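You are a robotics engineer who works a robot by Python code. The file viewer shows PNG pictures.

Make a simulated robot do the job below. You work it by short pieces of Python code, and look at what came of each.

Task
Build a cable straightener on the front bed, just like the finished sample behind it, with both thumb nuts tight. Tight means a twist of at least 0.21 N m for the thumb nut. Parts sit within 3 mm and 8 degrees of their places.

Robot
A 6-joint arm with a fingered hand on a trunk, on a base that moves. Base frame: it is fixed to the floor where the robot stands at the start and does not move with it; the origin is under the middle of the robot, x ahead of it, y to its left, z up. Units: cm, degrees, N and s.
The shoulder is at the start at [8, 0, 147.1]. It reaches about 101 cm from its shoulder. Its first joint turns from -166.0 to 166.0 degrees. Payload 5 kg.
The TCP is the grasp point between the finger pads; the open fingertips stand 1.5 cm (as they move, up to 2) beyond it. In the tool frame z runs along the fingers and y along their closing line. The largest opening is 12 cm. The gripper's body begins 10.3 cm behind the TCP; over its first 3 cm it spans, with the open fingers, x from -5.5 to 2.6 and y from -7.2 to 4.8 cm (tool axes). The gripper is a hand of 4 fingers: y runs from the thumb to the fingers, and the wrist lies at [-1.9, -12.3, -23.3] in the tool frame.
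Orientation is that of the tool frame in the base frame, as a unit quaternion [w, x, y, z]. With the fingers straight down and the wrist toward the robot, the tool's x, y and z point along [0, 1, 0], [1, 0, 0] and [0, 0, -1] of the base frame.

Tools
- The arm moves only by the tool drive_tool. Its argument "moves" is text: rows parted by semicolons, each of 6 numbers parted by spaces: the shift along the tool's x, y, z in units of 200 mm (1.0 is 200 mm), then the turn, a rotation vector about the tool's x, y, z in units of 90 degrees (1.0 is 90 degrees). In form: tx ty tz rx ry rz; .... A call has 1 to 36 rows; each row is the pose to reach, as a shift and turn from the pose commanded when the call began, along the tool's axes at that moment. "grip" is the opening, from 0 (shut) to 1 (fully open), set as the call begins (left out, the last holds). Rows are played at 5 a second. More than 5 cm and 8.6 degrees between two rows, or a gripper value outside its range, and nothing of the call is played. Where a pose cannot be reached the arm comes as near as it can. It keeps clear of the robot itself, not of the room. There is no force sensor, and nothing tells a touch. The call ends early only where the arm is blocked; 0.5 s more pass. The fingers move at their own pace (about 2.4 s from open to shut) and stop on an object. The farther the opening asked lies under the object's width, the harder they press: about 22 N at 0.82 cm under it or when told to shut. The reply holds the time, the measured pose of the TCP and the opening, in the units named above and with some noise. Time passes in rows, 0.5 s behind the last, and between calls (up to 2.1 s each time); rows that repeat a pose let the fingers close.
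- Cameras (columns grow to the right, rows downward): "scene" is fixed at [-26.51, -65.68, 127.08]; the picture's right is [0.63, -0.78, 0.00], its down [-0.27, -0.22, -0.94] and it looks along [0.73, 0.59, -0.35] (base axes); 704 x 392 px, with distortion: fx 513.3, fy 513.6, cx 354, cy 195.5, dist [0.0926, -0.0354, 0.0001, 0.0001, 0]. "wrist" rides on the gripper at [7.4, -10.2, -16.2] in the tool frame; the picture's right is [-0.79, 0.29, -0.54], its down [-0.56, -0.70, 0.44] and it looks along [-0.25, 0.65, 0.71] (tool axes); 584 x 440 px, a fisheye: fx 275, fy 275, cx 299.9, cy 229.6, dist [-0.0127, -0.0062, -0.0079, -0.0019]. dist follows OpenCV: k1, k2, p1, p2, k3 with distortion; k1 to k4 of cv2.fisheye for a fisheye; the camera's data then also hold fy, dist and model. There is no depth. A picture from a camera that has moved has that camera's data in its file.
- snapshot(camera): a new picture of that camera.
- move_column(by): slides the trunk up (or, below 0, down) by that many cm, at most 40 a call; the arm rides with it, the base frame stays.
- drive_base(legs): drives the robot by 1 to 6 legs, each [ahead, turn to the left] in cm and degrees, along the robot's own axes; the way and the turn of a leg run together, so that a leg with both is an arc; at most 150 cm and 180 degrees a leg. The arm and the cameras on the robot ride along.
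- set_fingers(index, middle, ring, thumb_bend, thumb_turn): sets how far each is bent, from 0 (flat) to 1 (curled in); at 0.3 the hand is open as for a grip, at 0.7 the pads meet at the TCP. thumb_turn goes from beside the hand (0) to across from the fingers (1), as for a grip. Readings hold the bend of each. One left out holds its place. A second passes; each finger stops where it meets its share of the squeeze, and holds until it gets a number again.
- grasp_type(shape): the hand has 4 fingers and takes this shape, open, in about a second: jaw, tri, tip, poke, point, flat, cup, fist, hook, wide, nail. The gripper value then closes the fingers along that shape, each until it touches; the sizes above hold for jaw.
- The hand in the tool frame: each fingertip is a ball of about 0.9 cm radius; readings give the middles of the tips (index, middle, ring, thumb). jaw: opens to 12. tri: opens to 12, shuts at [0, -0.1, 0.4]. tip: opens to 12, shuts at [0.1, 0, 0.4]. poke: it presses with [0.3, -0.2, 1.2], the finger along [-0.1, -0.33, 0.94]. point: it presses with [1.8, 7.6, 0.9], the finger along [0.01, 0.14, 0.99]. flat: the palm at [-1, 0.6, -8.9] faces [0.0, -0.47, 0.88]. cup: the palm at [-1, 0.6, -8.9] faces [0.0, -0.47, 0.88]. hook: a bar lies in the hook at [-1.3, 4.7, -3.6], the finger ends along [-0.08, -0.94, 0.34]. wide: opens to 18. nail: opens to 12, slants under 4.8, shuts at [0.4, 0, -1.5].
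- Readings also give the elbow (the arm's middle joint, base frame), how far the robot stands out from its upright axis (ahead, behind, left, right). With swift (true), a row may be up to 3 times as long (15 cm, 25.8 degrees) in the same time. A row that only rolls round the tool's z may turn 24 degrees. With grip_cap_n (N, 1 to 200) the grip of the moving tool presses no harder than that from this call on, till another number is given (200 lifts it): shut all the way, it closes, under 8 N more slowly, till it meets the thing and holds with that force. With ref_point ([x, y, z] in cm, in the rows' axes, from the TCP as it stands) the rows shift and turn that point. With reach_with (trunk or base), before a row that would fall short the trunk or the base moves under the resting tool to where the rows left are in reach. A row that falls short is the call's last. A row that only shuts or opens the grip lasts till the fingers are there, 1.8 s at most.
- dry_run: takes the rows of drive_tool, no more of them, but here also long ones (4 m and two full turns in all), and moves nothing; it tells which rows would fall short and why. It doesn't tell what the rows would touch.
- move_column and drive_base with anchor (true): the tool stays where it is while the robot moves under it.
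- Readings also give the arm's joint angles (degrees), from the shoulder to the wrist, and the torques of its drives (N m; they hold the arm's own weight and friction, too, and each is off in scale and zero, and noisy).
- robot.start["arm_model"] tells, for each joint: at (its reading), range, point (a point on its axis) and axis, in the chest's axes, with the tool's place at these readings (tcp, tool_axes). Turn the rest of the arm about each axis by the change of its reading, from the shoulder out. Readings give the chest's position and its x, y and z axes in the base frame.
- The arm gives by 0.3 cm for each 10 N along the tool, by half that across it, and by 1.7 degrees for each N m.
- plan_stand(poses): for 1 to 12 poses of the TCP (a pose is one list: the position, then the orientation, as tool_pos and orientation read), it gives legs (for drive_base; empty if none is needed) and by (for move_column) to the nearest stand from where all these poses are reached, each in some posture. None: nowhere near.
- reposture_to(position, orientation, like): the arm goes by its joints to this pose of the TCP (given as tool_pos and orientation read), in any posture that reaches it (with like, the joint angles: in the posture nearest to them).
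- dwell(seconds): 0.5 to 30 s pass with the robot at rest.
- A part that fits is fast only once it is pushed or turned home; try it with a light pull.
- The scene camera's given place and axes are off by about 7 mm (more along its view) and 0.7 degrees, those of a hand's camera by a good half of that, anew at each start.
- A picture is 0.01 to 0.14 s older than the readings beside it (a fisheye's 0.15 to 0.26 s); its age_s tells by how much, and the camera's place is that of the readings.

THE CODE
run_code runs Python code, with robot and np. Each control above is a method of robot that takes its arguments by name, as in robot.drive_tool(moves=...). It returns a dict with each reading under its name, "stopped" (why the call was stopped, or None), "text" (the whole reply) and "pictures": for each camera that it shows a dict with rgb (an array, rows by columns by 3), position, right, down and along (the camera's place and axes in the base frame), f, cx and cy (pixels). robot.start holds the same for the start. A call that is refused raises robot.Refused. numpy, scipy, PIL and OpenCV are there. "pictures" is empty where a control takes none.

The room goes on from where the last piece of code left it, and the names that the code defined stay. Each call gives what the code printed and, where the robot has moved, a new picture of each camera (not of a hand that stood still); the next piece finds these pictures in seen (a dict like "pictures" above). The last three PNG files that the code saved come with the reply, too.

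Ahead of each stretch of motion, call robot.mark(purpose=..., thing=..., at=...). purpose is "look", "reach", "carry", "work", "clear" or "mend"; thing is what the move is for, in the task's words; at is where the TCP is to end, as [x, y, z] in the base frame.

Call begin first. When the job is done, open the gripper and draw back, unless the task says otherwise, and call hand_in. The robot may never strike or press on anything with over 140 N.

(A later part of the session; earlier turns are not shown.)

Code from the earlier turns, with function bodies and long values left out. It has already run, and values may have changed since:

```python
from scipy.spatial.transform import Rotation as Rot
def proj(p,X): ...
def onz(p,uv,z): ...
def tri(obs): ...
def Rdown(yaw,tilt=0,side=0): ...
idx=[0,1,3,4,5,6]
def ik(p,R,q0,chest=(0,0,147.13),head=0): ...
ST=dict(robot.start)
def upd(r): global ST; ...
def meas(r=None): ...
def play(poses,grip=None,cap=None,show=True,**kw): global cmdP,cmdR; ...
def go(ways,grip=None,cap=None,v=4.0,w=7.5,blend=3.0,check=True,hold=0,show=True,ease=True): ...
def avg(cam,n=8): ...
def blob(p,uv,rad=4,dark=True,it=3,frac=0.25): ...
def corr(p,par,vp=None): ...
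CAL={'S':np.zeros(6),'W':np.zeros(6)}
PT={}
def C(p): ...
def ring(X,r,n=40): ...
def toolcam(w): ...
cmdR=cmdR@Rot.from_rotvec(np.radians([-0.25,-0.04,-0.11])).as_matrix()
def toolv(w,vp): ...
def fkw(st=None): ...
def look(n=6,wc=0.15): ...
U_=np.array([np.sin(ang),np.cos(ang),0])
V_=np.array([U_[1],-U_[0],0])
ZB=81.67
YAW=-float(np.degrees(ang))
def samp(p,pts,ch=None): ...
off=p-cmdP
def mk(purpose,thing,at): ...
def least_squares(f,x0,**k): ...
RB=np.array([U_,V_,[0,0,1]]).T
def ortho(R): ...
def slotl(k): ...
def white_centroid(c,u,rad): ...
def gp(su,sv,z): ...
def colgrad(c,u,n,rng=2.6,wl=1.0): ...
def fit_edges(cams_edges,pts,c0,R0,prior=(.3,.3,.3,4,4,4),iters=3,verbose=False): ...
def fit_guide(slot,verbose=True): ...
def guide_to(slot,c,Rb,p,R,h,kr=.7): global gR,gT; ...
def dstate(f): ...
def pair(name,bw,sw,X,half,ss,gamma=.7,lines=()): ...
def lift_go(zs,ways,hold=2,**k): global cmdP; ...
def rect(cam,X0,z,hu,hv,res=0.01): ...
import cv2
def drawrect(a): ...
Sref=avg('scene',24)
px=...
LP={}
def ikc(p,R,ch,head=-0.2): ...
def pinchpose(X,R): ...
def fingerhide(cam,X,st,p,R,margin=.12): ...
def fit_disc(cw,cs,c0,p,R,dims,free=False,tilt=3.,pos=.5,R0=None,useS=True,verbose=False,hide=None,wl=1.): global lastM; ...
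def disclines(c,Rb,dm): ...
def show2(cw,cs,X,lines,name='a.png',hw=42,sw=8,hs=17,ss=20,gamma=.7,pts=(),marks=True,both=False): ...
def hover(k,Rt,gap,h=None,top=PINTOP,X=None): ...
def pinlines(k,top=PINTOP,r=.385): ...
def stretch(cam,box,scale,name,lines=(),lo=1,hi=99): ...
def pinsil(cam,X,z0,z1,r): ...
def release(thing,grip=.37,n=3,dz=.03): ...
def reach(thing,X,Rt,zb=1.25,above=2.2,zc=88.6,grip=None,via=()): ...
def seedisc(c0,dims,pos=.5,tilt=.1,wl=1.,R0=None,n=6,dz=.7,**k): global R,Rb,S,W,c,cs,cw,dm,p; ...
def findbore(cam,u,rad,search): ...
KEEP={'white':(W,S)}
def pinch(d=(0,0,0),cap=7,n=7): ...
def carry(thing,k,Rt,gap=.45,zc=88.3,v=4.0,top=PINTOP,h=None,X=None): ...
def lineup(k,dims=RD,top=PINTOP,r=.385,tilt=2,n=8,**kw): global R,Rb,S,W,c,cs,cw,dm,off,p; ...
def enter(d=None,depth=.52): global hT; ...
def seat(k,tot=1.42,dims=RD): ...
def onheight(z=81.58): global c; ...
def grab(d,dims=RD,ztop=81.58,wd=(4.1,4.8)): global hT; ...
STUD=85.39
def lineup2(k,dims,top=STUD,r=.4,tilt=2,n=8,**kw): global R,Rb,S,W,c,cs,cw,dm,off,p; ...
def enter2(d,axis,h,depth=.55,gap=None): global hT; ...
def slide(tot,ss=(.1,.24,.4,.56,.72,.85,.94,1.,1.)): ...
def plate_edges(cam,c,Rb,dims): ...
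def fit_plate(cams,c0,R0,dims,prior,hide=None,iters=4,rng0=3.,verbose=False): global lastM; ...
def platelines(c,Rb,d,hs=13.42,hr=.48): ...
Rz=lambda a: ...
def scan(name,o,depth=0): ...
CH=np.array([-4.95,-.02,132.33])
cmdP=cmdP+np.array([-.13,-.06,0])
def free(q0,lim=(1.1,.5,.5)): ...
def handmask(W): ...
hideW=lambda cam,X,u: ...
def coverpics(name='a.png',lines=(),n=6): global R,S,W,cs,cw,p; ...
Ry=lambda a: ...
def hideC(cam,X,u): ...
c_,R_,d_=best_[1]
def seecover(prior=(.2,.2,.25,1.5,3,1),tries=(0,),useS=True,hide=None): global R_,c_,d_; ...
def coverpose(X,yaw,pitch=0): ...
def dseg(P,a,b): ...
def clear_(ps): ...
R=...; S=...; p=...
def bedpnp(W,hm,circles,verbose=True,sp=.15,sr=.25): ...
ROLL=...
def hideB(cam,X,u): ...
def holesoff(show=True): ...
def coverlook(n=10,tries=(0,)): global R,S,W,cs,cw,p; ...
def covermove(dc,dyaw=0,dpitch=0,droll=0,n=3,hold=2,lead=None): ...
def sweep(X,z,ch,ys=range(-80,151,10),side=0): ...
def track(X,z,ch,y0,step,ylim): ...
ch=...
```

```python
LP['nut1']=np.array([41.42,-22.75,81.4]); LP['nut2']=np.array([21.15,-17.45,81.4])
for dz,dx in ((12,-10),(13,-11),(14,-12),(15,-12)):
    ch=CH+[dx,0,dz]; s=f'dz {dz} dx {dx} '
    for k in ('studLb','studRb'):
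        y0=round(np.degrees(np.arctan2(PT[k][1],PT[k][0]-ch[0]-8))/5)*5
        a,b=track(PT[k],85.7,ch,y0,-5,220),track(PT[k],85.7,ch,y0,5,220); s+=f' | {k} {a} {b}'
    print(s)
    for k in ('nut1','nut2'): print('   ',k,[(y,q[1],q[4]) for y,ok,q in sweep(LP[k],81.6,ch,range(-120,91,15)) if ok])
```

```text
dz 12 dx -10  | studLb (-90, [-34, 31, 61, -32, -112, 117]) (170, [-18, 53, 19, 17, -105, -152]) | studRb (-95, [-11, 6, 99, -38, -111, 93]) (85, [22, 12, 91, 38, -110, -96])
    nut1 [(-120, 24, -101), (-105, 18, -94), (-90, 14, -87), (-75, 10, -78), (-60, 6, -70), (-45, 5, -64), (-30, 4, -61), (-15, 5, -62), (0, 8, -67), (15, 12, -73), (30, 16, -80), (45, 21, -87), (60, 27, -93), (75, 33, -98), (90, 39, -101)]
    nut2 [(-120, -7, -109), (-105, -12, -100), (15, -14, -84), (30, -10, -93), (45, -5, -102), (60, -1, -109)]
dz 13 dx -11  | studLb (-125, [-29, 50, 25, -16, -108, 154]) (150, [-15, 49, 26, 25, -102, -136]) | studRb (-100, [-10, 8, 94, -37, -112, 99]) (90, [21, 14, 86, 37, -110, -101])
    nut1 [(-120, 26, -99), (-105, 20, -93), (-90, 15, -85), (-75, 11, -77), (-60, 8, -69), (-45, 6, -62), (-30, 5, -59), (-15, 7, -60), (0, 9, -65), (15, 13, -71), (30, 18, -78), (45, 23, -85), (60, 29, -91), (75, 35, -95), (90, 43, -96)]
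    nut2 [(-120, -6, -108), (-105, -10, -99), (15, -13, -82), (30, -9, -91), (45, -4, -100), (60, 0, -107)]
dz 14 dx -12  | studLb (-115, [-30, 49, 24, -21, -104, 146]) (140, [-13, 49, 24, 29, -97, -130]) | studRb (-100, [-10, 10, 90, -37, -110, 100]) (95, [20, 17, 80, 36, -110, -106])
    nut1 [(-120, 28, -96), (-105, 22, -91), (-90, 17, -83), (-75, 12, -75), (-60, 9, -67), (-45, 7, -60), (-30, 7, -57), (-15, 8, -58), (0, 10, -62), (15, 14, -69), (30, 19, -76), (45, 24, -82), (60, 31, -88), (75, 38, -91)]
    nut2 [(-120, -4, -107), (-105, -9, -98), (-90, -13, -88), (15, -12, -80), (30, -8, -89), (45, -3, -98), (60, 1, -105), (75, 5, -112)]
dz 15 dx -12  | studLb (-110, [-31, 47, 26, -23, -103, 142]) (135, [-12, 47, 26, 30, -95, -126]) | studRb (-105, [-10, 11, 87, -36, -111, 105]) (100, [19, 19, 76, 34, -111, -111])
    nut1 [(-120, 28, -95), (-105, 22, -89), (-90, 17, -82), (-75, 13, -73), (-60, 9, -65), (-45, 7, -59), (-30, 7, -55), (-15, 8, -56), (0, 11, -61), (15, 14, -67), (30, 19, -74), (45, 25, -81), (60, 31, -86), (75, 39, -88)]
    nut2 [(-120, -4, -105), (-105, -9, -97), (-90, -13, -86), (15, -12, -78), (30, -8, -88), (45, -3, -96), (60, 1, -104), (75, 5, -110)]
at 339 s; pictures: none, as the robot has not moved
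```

```python
mk('clear','clear cover',cmdP+[-10.5,0,14])
p0=cmdP.copy()
play([(p0+[0,0,.35],cmdR)],grip=.45,show=False)
play([(p0+[0,0,z],cmdR) for z in (.9,1.8)],grip=.49)
r=upd(robot.move_column(by=13)); print(r['stopped'],r['tool_pos'],r['chest position'],r['trunk travel left (down, up)'])
r=upd(robot.drive_base(legs=[[-10.5,0]])); print(r['stopped'],r['tool_pos'],r['chest position'],r['robot x, y, heading'])
mk('reach','thumb nut',LP['nut1'])
r=upd(robot.grasp_type(shape='tip')); print(r['tool_pos'],r['chest position'],r['robot x, y, heading'],r['chest axes'],fkw()[0],cmdP)
print(np.degrees(Rot.from_matrix(meas()[1]@cmdR.T).as_rotvec()))
```

```text
t 340.9 stop None cmd [39.55, 8.78, 85.23] err [-0.13, -0.02, 0.2] fk [0.02, -0.02, 0.3] rerr [0.25, 0.28, -0.34] open 5.88 tips [0.14, 3.81, -0.58] [-0.02, -3.91, -0.65] q [-26.9, -8.7, 0.0, 135.3, -28.1, -98.6, 32.5] tq [0.91, 6.24, -1.7, 9.62, -1.02, 1.04, -0.05]
None [39.54, 8.58, 98.37] [-4.96, 0.03, 145.09] [-73.2, 10.8]
None [28.95, 8.77, 98.41] [-15.56, 0.04, 145.11] [-15.36, 0.26, -0.3]
[29.14, 8.7, 98.27] [-15.36, -0.0, 144.96] [-15.35, 0.26, -0.3] [[1.0, -0.0057, 0.0], [0.0057, 1.0, 0.0], [0.0, 0.0, 1.0]] [29.114  8.607 98.166] [39.552  8.783 85.233]
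[0.279 0.253 0.072]
at 346 s; pictures: scene, wrist
```

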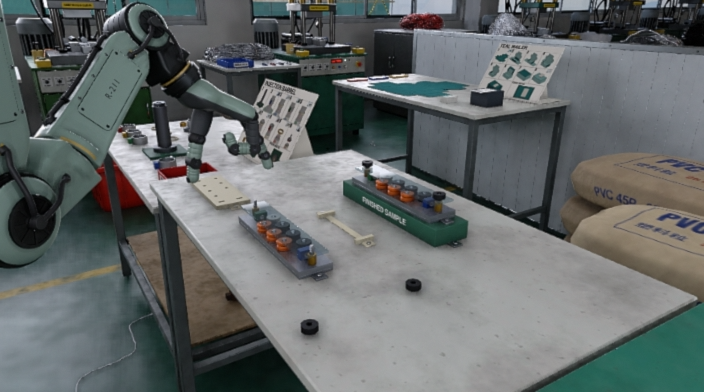

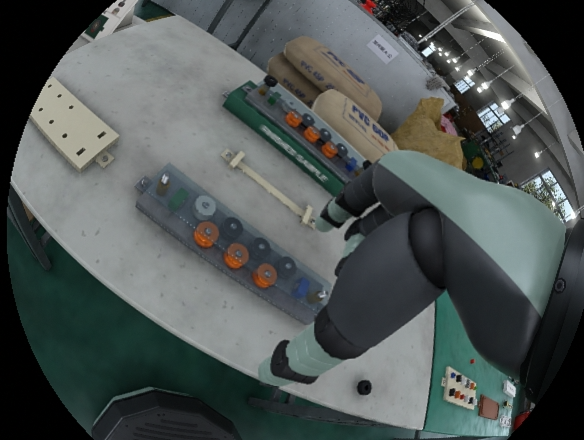

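```python
cmdP=cmdP+np.array([-10.45,-.02,12.85]); CH=np.array([-15.42,.02,145.08])
RV=Rdown(YAW)
tgt=pinchpose(np.r_[LP['nut1'][:2],81.2],RV); mk('reach','thumb nut',tgt)
go([(tgt+[0,0,5.5],RV),(tgt+[0,0,1.8],RV)],grip=.34,v=4.5,blend=3,hold=2)
W,S=look(8); cw=C(W); cs=C(S); p,R=toolcam(W)
c,Rb,dm=fit_disc(cw,cs,LP['nut1']+[0,0,.05],p,R,(1.3,1.0,.42),free=True,tilt=.1,pos=.3)
show2(cw,cs,c-[0,0,.6],disclines(c,Rb,dm),hw=30,sw=11,hs=13,ss=25,gamma=.55); print(R.T@(c-p))
show2(cw,cs,c-[0,0,.6],[],name='b.png',hw=30,sw=11,hs=13,ss=25,gamma=.45,marks=False)
```

```text
t 348.8 stop None cmd [41.43, -22.82, 83.43] err [0.03, -0.13, -0.03] fk [0.04, -0.1, -0.23] rerr [0.35, 0.11, -0.23] open 4.17 tips [-0.07, 2.85, 0.6] [-0.02, -3.11, 0.41] q [29.5, 5.9, 0.0, 93.4, 8.0, -63.4, -12.8] tq [0.79, 13.52, -2.03, 11.01, 0.08, 1.35, 0.0]
disc top [ 41.32 -22.73  81.39] axis [-0. -0.  1.] dims [1.36 0.91 0.4 ] sd [0.01 0.01 0.03 0.1  0.1 ] n 77 rms 1.16
[ 0.101 -0.179  1.907]
at 349 s; pictures: scene, wrist, a.png, b.png
```

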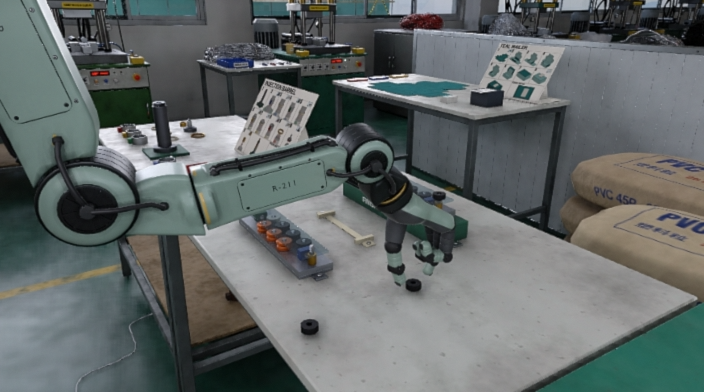

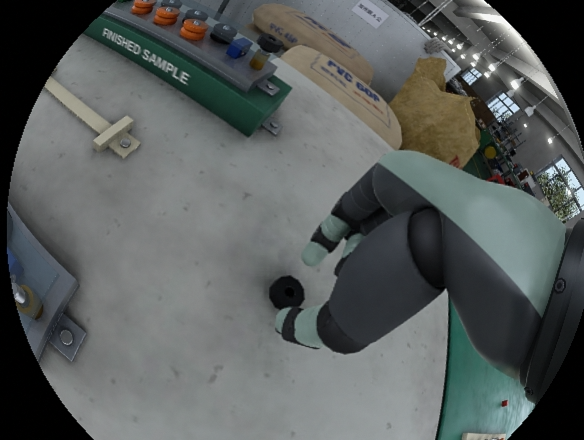

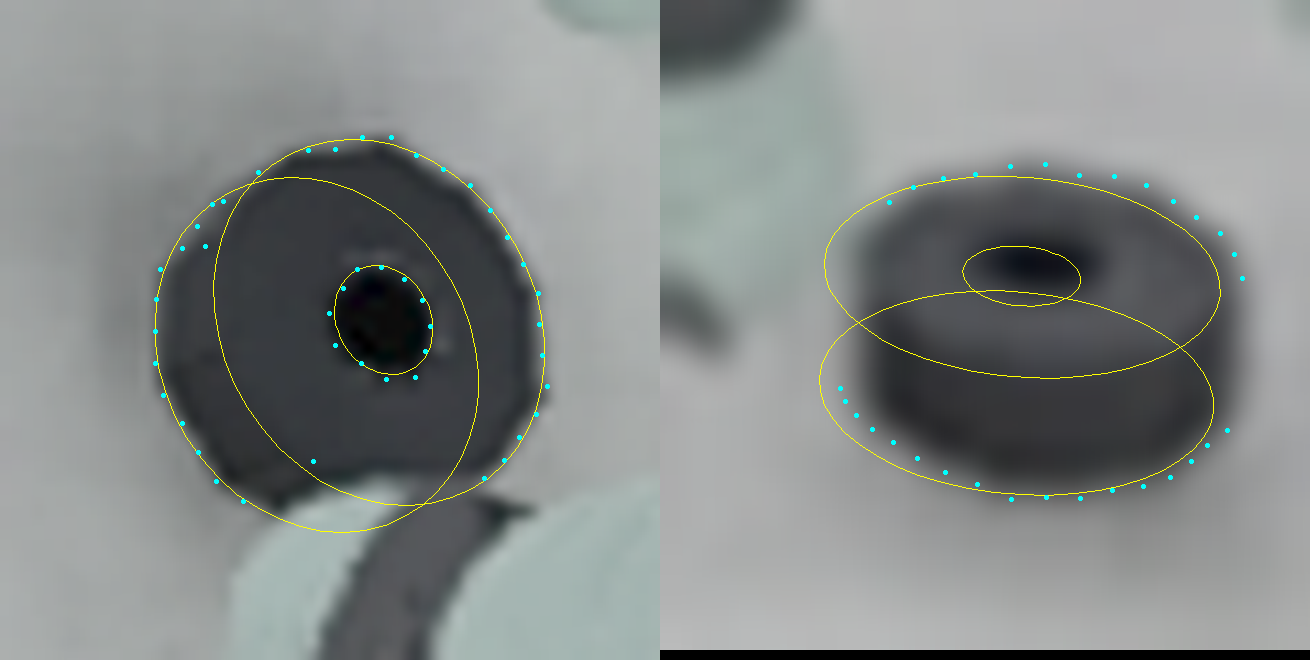

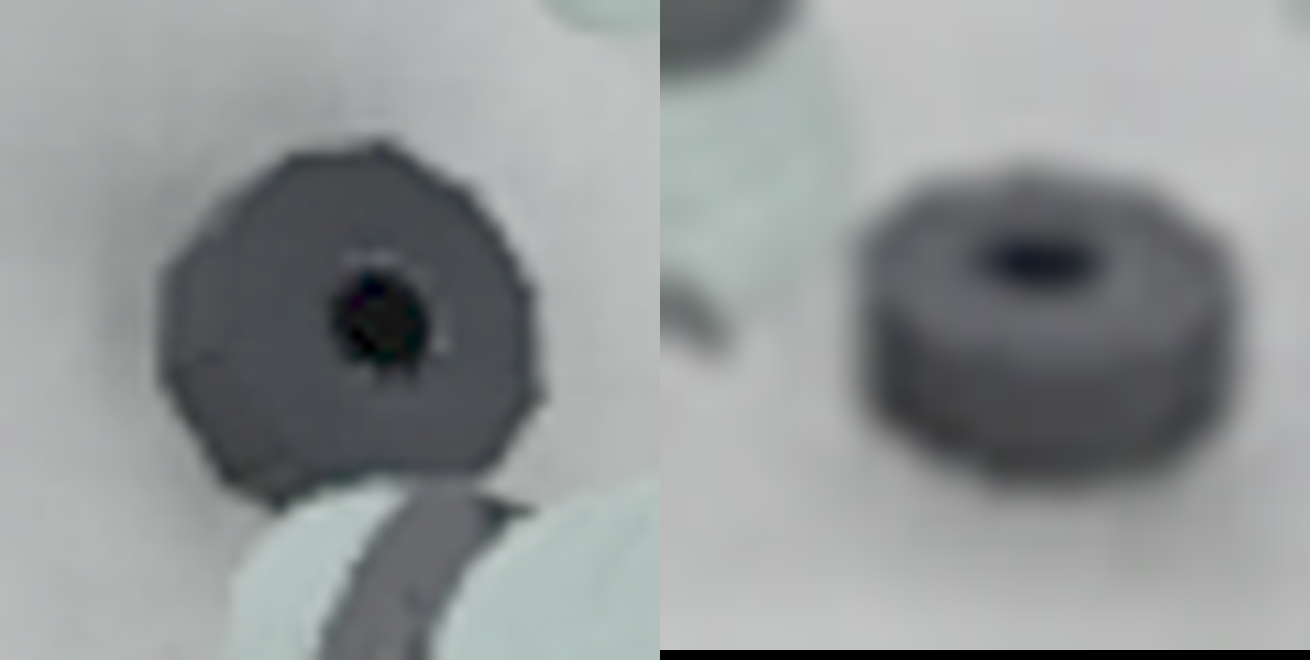

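```python
def fit_nut(cams,c0,p,R,ph=None,dims=(1.33,.95,.42),pos=(.3,.3,.3),tilt=1.,free=False,bore=True,hide=None):
    """c0: top centre; ph: azimuth of a flat's normal"""
    dims=np.array(dims,float); res=[]
    for ph0 in ((0,9,18,27) if ph is None else (ph,)):
        x=np.zeros(9)
        pose=lambda x:(c0+x[:3],Rot.from_rotvec(np.radians([x[3],x[4],0])).as_matrix()@Rz(ph0+x[5]),dims+x[6:])
        def pt(x,kind,k,t):
            c,Rb,(r,h,rb)=pose(x)
            if kind=='bore': a=np.radians(36*(k+t)); return c+Rb@[rb*np.cos(a),rb*np.sin(a),0]
            a=np.radians(36*k); n=np.array([np.cos(a),np.sin(a),0]); e=np.array([-n[1],n[0],0])
            return c+Rb@(r*n+t*r*.3249*e-[0,0,h if kind=='bot' else 0])
        for it in range(4):
            M=[]; c,Rb,_=pose(x)
            for cam in cams:
                fish=cam['model']=='fisheye'; v=Rb.T@(cam['position']-c); v[2]=0; v/=np.linalg.norm(v)
                for k in range(10):
                    f_=np.cos(np.radians(36*k))*v[0]+np.sin(np.radians(36*k))*v[1]
                    items=[('bot' if f_>0 else 'top',t) for t in ((-.6,-.2,.2,.6) if fish else (-.4,.4))] if abs(f_)>.12 else []
                    if fish and bore: items.append(('bore',0))
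                    for kind,t in items:
                        X=pt(x,kind,k,t)
                        if fingerhide(cam,X,ST,p,R) or (hide and hide(cam,X)): continue
                        u=proj(cam,X); d=proj(cam,pt(x,kind,k,t+.01))-u; n=np.array([d[1],-d[0]])/np.linalg.norm(d)
                        s,g=colgrad(cam,u,n,[3,2,1.2,1.][it] if fish else [1.3,1.1,.9,.9][it])
                        if g>1.2: M.append((cam,kind,(k,t),u+s*n,n,(.3 if fish and kind!='bore' else .45)/np.sqrt(min(g,10)/10)))
            pr=np.r_[pos,tilt,tilt,12,[.2 if free else .012]*3]
            f=lambda x:np.r_[[((proj(cam,pt(x,kind,*kt))-u)@n)/sg for cam,kind,kt,u,n,sg in M],x/pr]
            s=least_squares(f,x,loss='soft_l1'); x=s.x
        res.append((s.cost/len(M),pose(x),(ph0+x[5])%36,M,np.sqrt(np.diag(np.linalg.inv(s.jac.T@s.jac)))))
    cost,(c,Rb,dm),phi,M,sd=min(res,key=lambda r:r[0])
    print('nut top',c.round(2),'axis',Rb[:,2].round(3),'flat at',phi.round(1),'dims',dm.round(2),'sd',sd[:6].round(2),'n',len(M),'cost',round(cost,2))
    global lastM; lastM=M
    return c,Rb,dm,phi
def nutlines(c,Rb,dm):
    a=np.radians(18+36*np.arange(11)); o=np.c_[np.cos(a),np.sin(a),0*a]*dm[0]/np.cos(np.radians(18))
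    return [c+o@Rb.T,c+(o-[0,0,dm[1]])@Rb.T,c+ring([0,0,0],dm[2])@Rb.T]
for cams in ([C(Sref)],[cw]):
    c,Rb,dm,phi=fit_nut(cams,np.array([41.38,-22.77,81.42]),p+([0,0,20] if cams[0] is not cw else 0),R,pos=(.3,.3,.005),tilt=.05,free=True)
show2(cw,cs,c-[0,0,.6],nutlines(c,Rb,dm),hw=30,sw=11,hs=13,ss=25,gamma=.55); print(R.T@(c-p))
cams=[C(KEEP[n][0]) for n in ('bk1','bk2','white2')]+[C(Sref)]
_=fit_nut(cams,np.array([41.42,-22.77,81.42]),p+[0,0,50],R,pos=(.3,.3,.3),tilt=.05,free=True,ph=phi)
```

```text
nut top [ 41.52 -22.78  81.42] axis [-0. -0.  1.] flat at 18.0 dims [1.29 1.03 0.42] sd [0.1  0.07 0.   0.05 0.05 8.09] n 16 cost 0.05
nut top [ 41.31 -22.72  81.42] axis [-0.  0.  1.] flat at 22.7 dims [1.32 0.94 0.4 ] sd [0.01 0.01 0.   0.05 0.05 1.58] n 44 cost 0.15
[ 0.104 -0.198  1.879]
nut top [ 41.42 -22.72  81.44] axis [0. 0. 1.] flat at 22.1 dims [1.32 1.   0.5 ] sd [0.01 0.   0.01 0.05 0.05 0.85] n 170 cost 0.52
at 349 s; pictures: a.png
```

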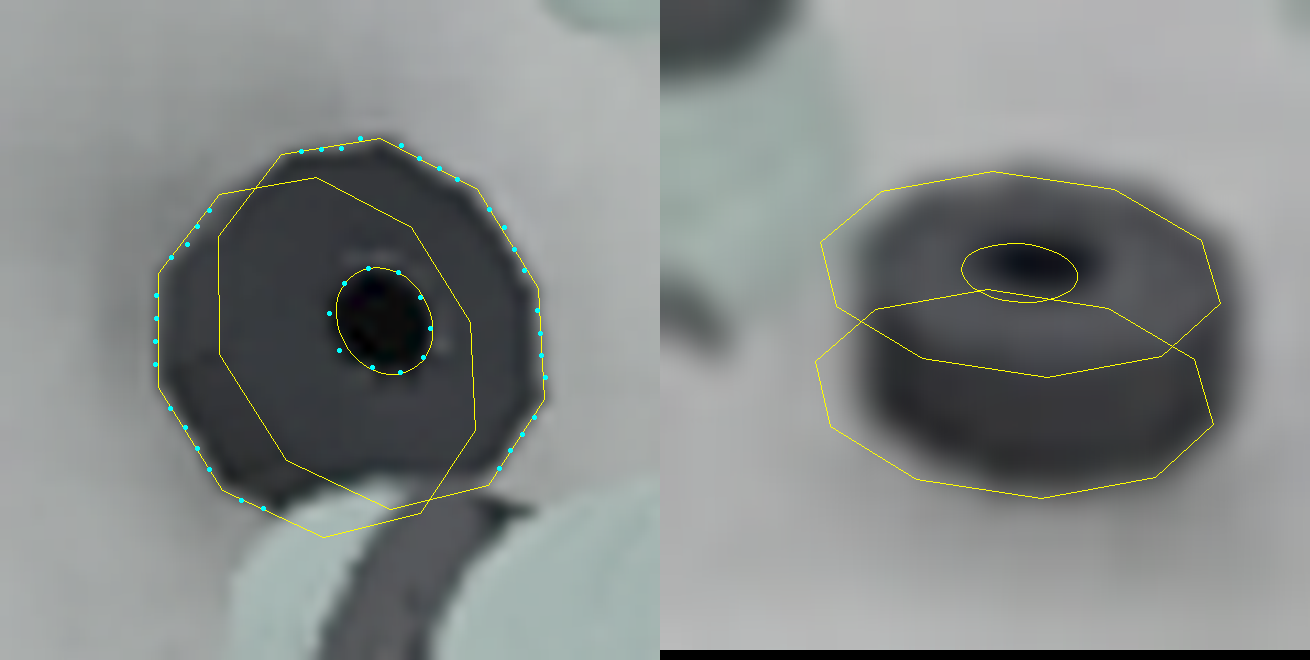

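```python
ND=(1.32,.96,.41); NH=1.41
RV=Rdown(-15)
tgt=np.r_[(cmdP+(c-p)-RV@np.array([.05,-.1,0]))[:2],81.58]
go([(tgt+[0,0,1.0],RV),(tgt,RV)],v=.9,w=3,blend=.3,hold=2)
def seenut(c0,ph,pos=(.3,.3,.005),tilt=.05,useS=False,n=8,pnp=False,**k):
    global W,S,cw,cs,p,R,c,Rb,dm,phi
    W,S=look(n); cw=C(W); cs=C(S); p,R=toolcam(W)
    if pnp: vp=bedpnp(W,HMT,ROLL2); cw=corr(W,CAL['W'],vp); p,R=toolv(W,vp); print('true-cmd',(p-cmdP).round(2))
    c,Rb,dm,phi=fit_nut([cw,cs] if useS else [cw],c0(p,R) if callable(c0) else c0,p,R,ph=ph,dims=ND,pos=pos,tilt=tilt,**k)
    show2(cw,cs,c-[0,0,.6],nutlines(c,Rb,dm),hw=33,sw=10,hs=15,ss=22,gamma=.6); print('in tool',(R.T@(c-p)).round(2))
seenut(np.r_[c[:2],81.43],phi); print(p)
```

```text
t 350.1 stop None cmd [41.35, -22.72, 81.58] err [0.16, 0.1, -0.05] fk [0.16, -0.0, -0.14] rerr [0.18, 0.14, -0.21] open 4.17 tips [-0.07, 2.85, 0.6] [-0.02, -3.11, 0.41] q [30.1, 6.1, 0.0, 90.2, 10.8, -61.0, -17.8] tq [0.98, 12.77, -1.87, 11.57, 0.16, 1.29, 0.01]
nut top [ 41.3  -22.77  81.43] axis [-0.  0.  1.] flat at 21.0 dims [1.31 0.96 0.42] sd [0.01 0.01 0.   0.05 0.05 1.56] n 50 cost 0.4
in tool [-0.13 -0.17  0.07]
[ 41.504 -22.691  81.497]
at 350 s; pictures: scene, wrist, a.png
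```

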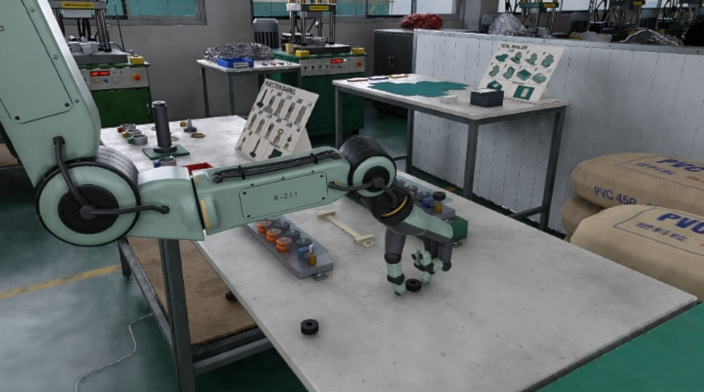

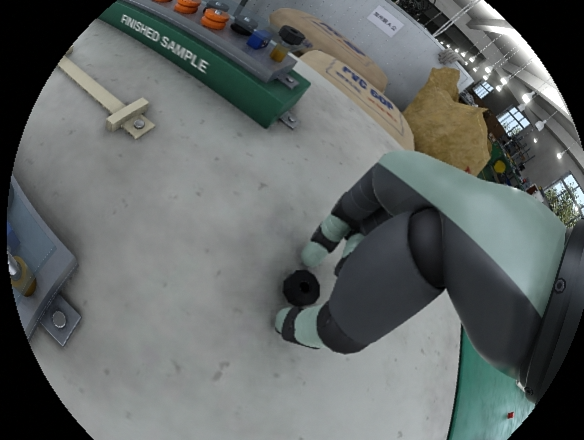

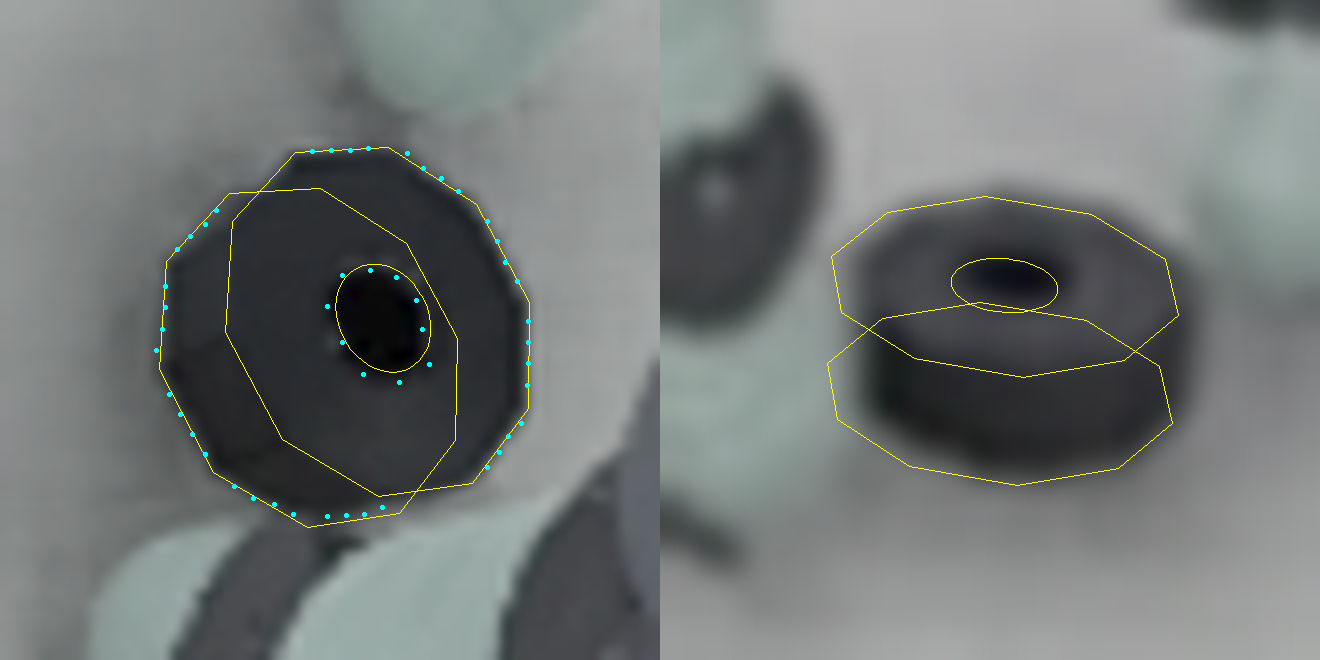

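```python
pinch(cmdR@np.array([-.16,-.02,0])+[0,0,-.03])
seenut(np.r_[c[:2],81.43],phi,tilt=1.5); hT=R.T@(c-p); hph=phi-np.degrees(np.arctan2(R[1,1],R[0,1])); print(hph%36)
```

```text
t 352.0 stop None cmd [41.29, -22.87, 81.55] err [0.02, 0.16, -0.03] fk [0.12, 0.08, -0.1] rerr [0.18, 0.14, -0.21] open 2.35 tips [0.05, 2.09, 0.46] [0.11, -1.92, 0.38] q [30.3, 6.0, 0.0, 90.3, 11.0, -61.0, -18.0] tq [0.86, 13.46, -1.89, 11.49, 0.18, 1.32, 0.0]
nut top [ 41.48 -22.78  81.43] axis [0.023 0.029 0.999] flat at 23.4 dims [1.32 0.96 0.4 ] sd [0.02 0.02 0.   1.35 1.46 2.12] n 39 cost 0.47
in tool [0.02 0.1  0.07]
2.2302614550473834
at 352 s; pictures: scene, wrist, a.png
```

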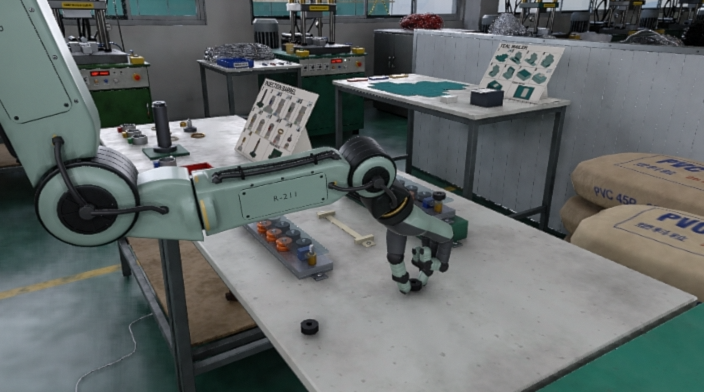

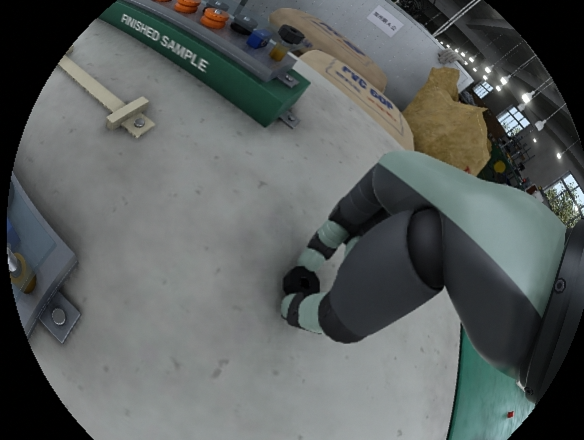

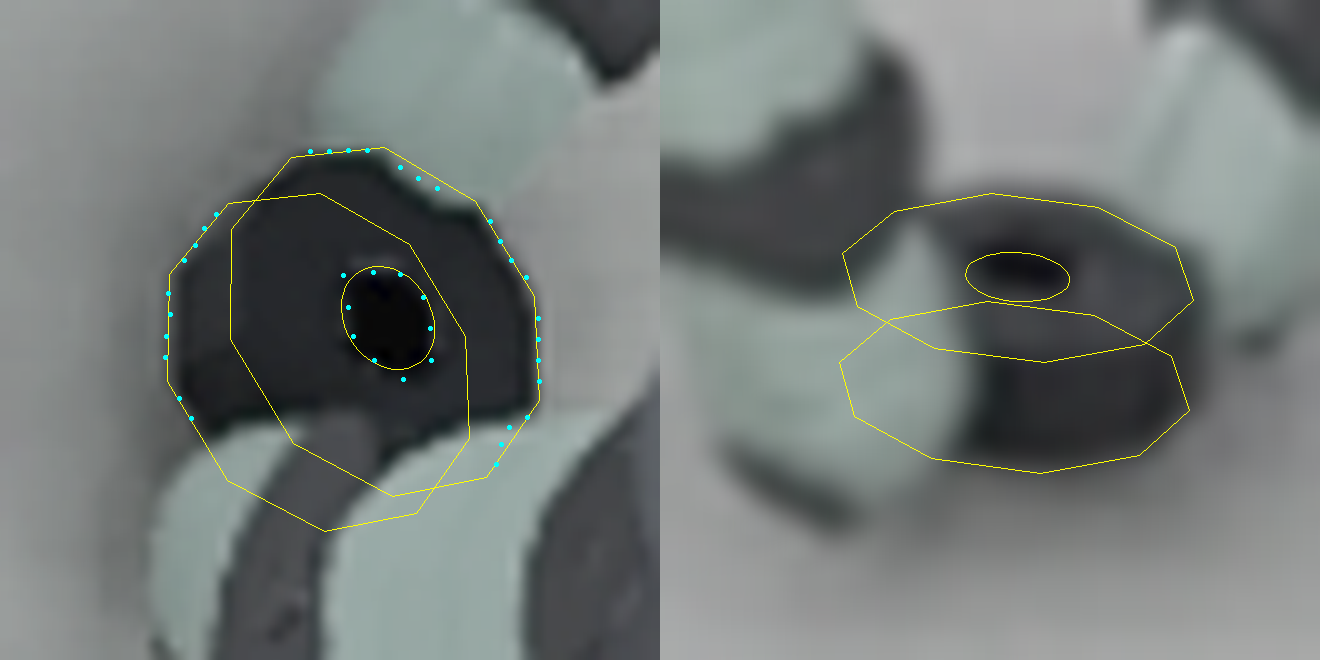

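```python
HMT=np.zeros((440,584),np.uint8)
cv2.fillPoly(HMT,[np.array([(280,272),(298,256),(315,228),(345,185),(380,148),(440,150),(584,200),(584,440),(505,410),(445,296),(400,320),(365,345),(335,347),(318,337),(285,328),(278,310),(280,292)],np.int32)],1)
HMT=cv2.dilate(HMT,np.ones((7,7),np.uint8))>0; ROLL2=ROLL
def nutline(k,tilt=1.5,useS=True):
    global off
    seenut(lambda p,R:p+R@hT,None if hph is None else (hph+np.degrees(np.arctan2(cmdR[1,1],cmdR[0,1]))),pos=(.12,.12,.12),tilt=tilt,useS=useS,pnp=True,n=10)
    mid=np.r_[PT[k][:2],STUD]; off=c-Rb[:,2]*NH-mid; print('off uvz',(RB.T@off).round(2),'top off',(RB.T@(c-mid)).round(2))
    L=pinlines(k,STUD,.4)[1:]+[ring(np.r_[PT[k][:2],ZB+2.0],.785),ring(c-Rb[:,2]*NH,.85)]+nutlines(c,Rb,dm)
    show2(cw,cs,mid+[0,0,.3],L,hw=36,sw=9,hs=16,ss=20,gamma=.6)
    show2(cw,cs,mid+[0,0,.3],[[c+Rb[:,2]*.6,c],[mid-[0,0,3.2],mid-[0,0,1.3]]],name='b.png',hw=36,sw=9,hs=16,ss=20,marks=False,gamma=.6)
carry('thumb nut','studLb',RV,gap=.45,zc=88.6,top=STUD,h=NH,v=4.2)
nutline('studLb')
```

```text
t 355.9 stop None cmd [43.33, 20.53, 87.27] err [0.13, 0.25, 0.38] fk [0.12, 0.06, 0.19] rerr [0.18, 0.14, -0.05] open 2.35 tips [0.05, 2.09, 0.46] [0.15, -1.83, 0.28] q [-29.9, 9.4, 0.0, 96.1, -25.2, -78.5, 43.6] tq [1.44, 13.38, -1.85, 11.37, -0.95, 1.12, -0.02]
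pnp [ 0.24 -0.   -0.11 -0.25  0.31 -0.01] n 153 rms 0.88
true-cmd [0.26 0.03 0.11]
nut top [43.63 20.7  87.45] axis [0.027 0.044 0.999] flat at 21.8 dims [1.3  0.96 0.41] sd [0.02 0.02 0.03 1.13 1.46 1.84] n 54 cost 0.47
in tool [ 0.14 -0.   -0.08]
off uvz [0.11 0.06 0.66] top off [0.18 0.08 2.06]
at 356 s; pictures: scene, wrist, a.png, b.png
```

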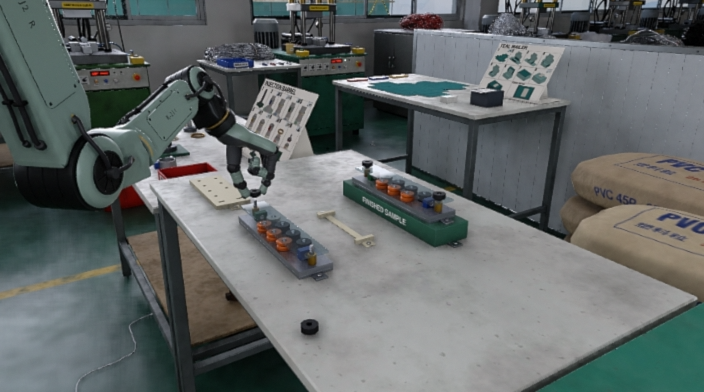

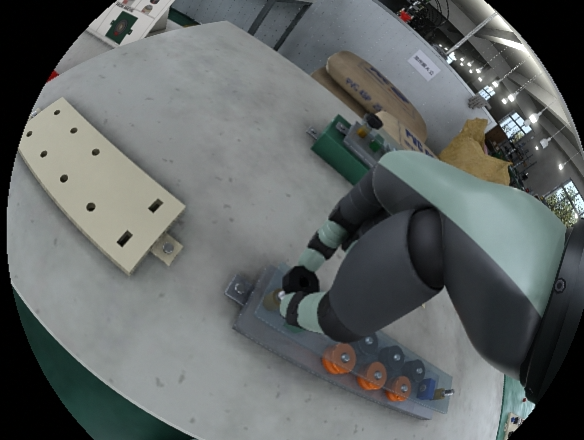

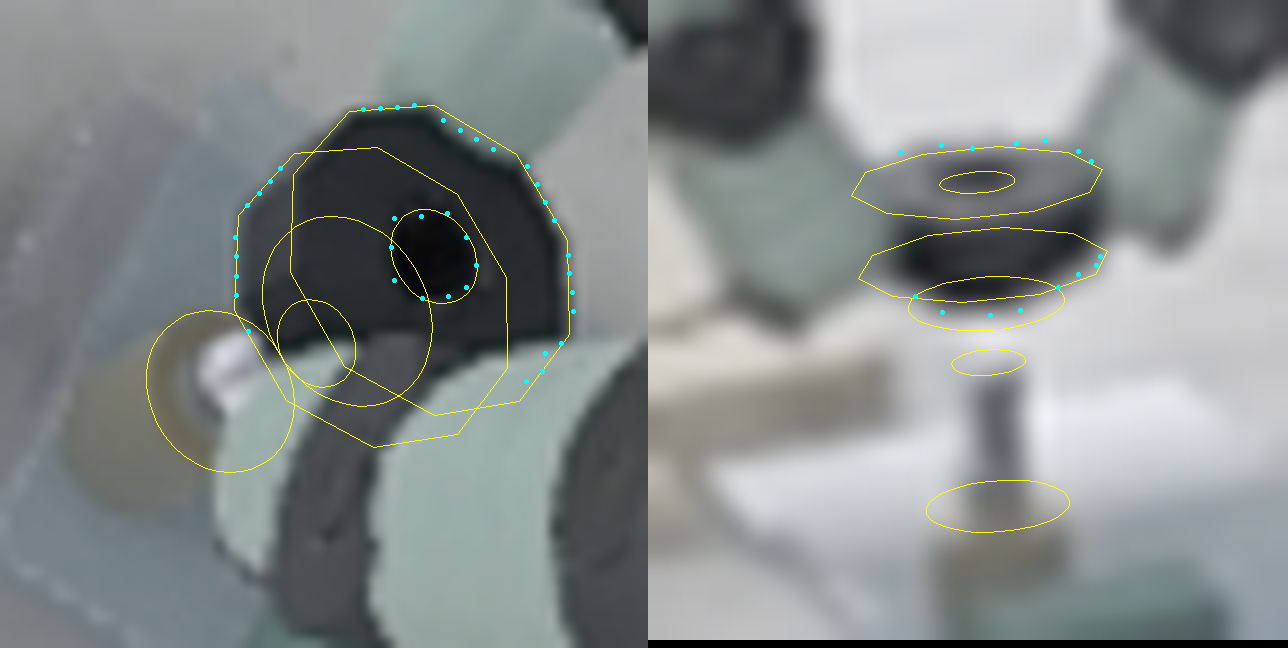

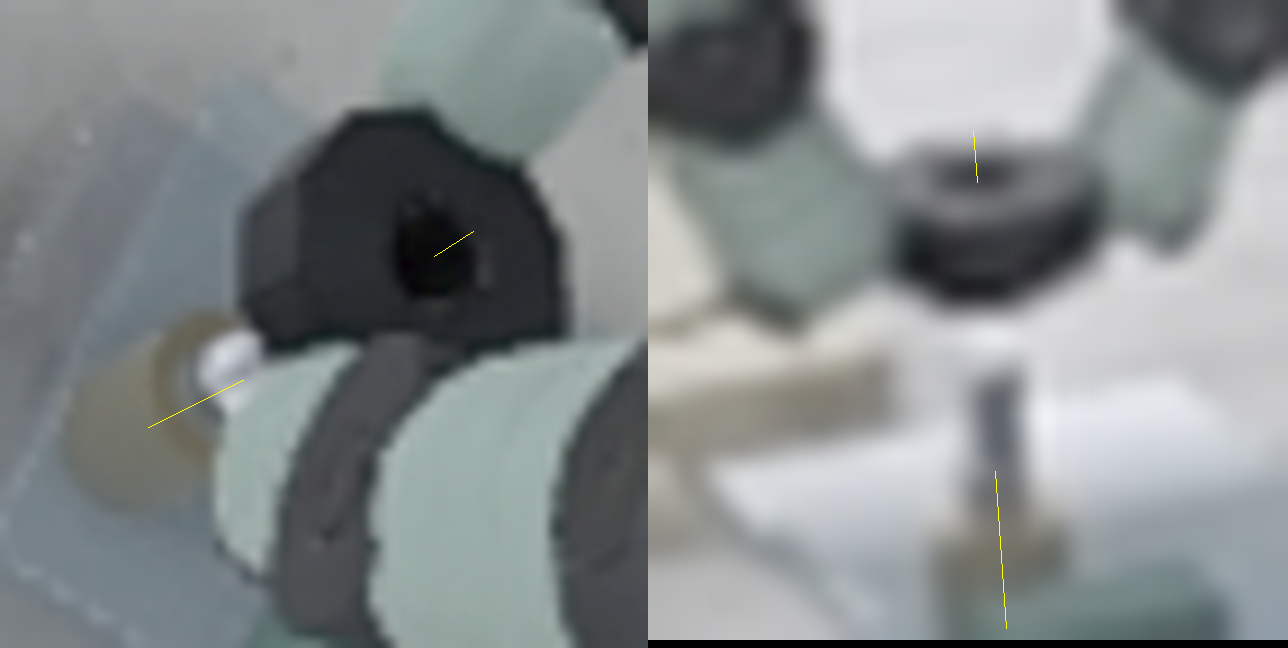

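```python
q0=np.array(ST['joint torques']); hT=R.T@(c-p)
p1=cmdP-.14*U_-.07*V_
dstate(lambda:play([(p1+[0,0,-z],cmdR) for z in (.15,.4,.62,.8,.95,1.0,1.0)]))
nutline('studLb')
```

```text
t 357.8 stop None cmd [43.22, 20.42, 86.27] err [0.06, 0.18, 0.3] fk [0.07, -0.01, 0.2] rerr [0.18, 0.14, -0.21] open 2.35 tips [0.05, 2.09, 0.46] [0.15, -1.83, 0.28] q [-29.8, 8.8, 0.0, 95.2, -25.3, -77.0, 44.2] tq [0.97, 13.34, -2.43, 10.61, -0.98, 0.86, -0.04]
tips moved [[0.0, 0.0, 0.0], [0.0, 0.0, 0.0]] dtq [-0.47 -0.04 -0.58 -0.76 -0.03 -0.26 -0.02]
pnp [ 0.11 -0.08 -0.25 -0.38  0.02 -0.11] n 146 rms 0.87
true-cmd [ 0.15 -0.14  0.02]
nut top [43.4  20.48 86.47] axis [ 0.006 -0.005  1.   ] flat at 22.1 dims [1.28 0.96 0.4 ] sd [0.02 0.02 0.03 0.97 1.19 1.95] n 55 cost 0.57
in tool [ 0.2  -0.03 -0.19]
off uvz [-0.09 -0.07 -0.33] top off [-0.1  -0.06  1.08]
at 358 s; pictures: scene, wrist, a.png, b.png
```

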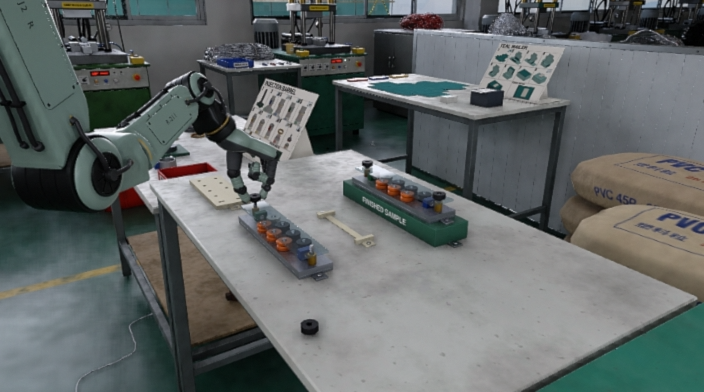

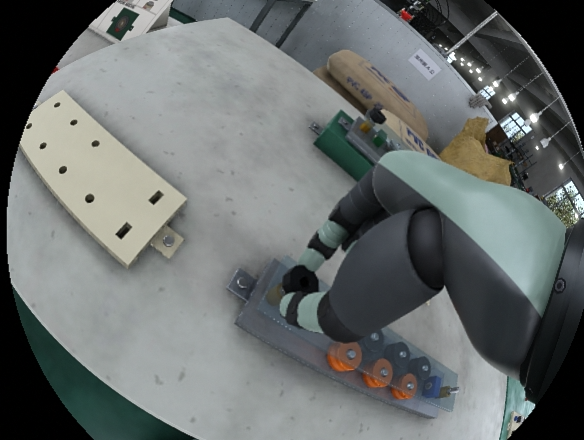

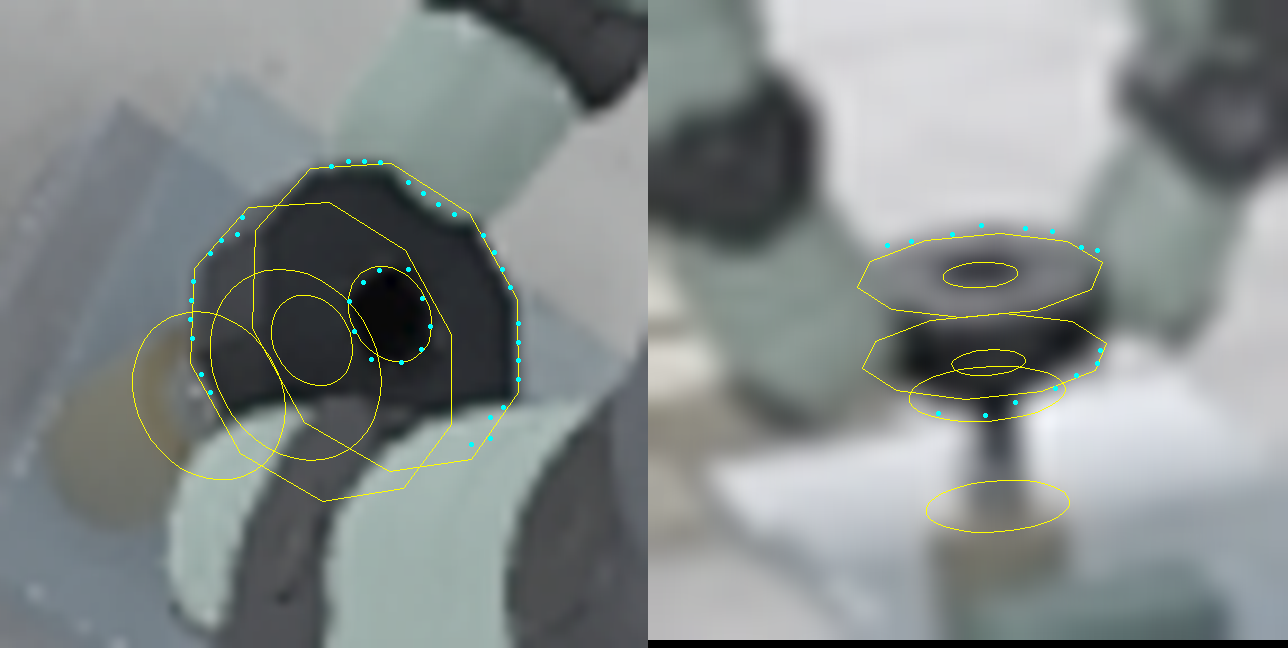

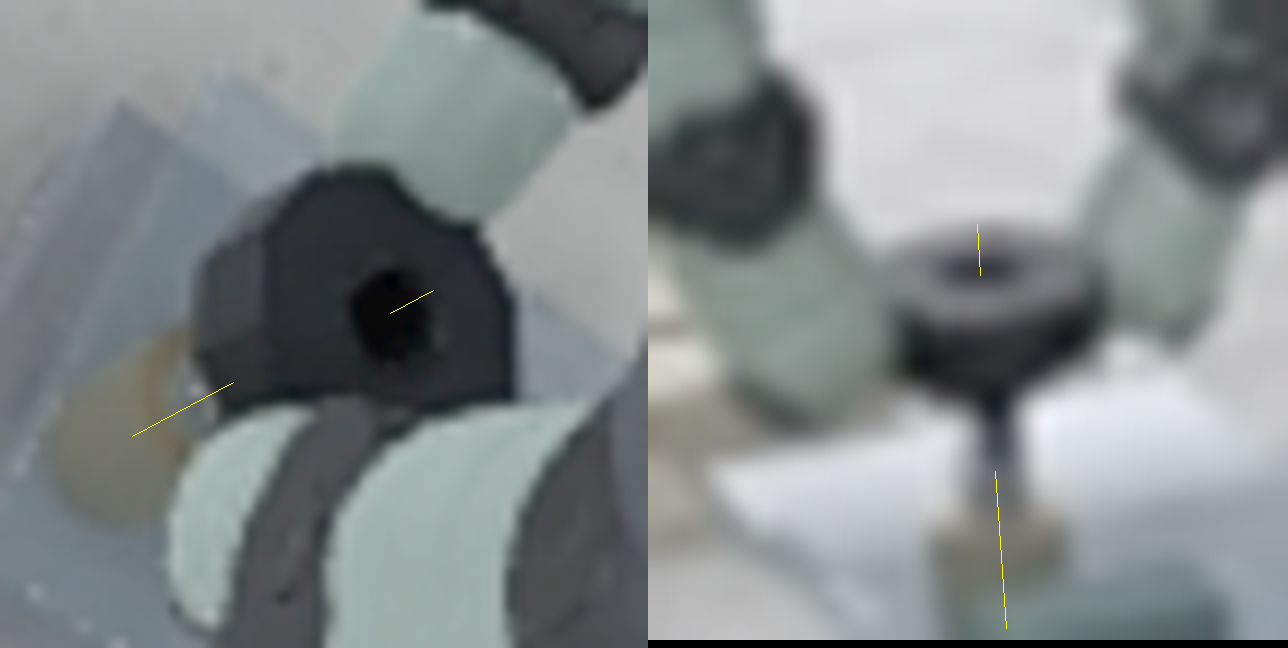

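```python
def nutz(k,n=16,show=True):
    """height of the nut's top from the scene picture, given that it is on the stud"""
    S_=avg('scene',n); cs_=C(S_); X=PT[k]; zs=np.arange(84.6,88.2,.02)
    P=np.array([np.r_[X[:2],z] for z in zs]); u=proj(cs_,P); pr=sum(samp(S_,u+[d,0]) for d in (-.7,0,.7))/3
    return zs,pr,S_
p1=cmdP.copy()
dstate(lambda:play([(p1+[0,0,-z],cmdR) for z in (.12,.24,.32,.32)]))
nutline('studLb')
```

```text
t 358.9 stop None cmd [43.22, 20.42, 85.95] err [0.15, -0.02, 0.13] fk [0.04, -0.03, 0.08] rerr [0.18, 0.14, -0.21] open 2.42 tips [0.06, 2.27, 0.45] [0.15, -1.83, 0.28] q [-29.8, 8.7, 0.0, 94.6, -25.4, -76.4, 44.5] tq [1.82, 12.91, -2.08, 11.21, -1.12, 0.61, -0.15]
tips moved [[0.01, 0.18, -0.01], [0.0, 0.0, 0.0]] dtq [ 0.85 -0.43  0.35  0.6  -0.14 -0.25 -0.11]
pnp [ 0.15  0.06 -0.07 -0.09  0.16  0.03] n 147 rms 0.9
true-cmd [0.19 0.03 0.03]
nut top [43.52 20.59 86.01] axis [0.016 0.035 0.999] flat at 21.6 dims [1.3  0.96 0.4 ] sd [0.02 0.02 0.03 1.18 1.32 2.08] n 56 cost 0.53
in tool [ 0.16  0.07 -0.04]
off uvz [-0.01  0.   -0.78] top off [0.04 0.01 0.62]
at 359 s; pictures: scene, wrist, a.png, b.png
```

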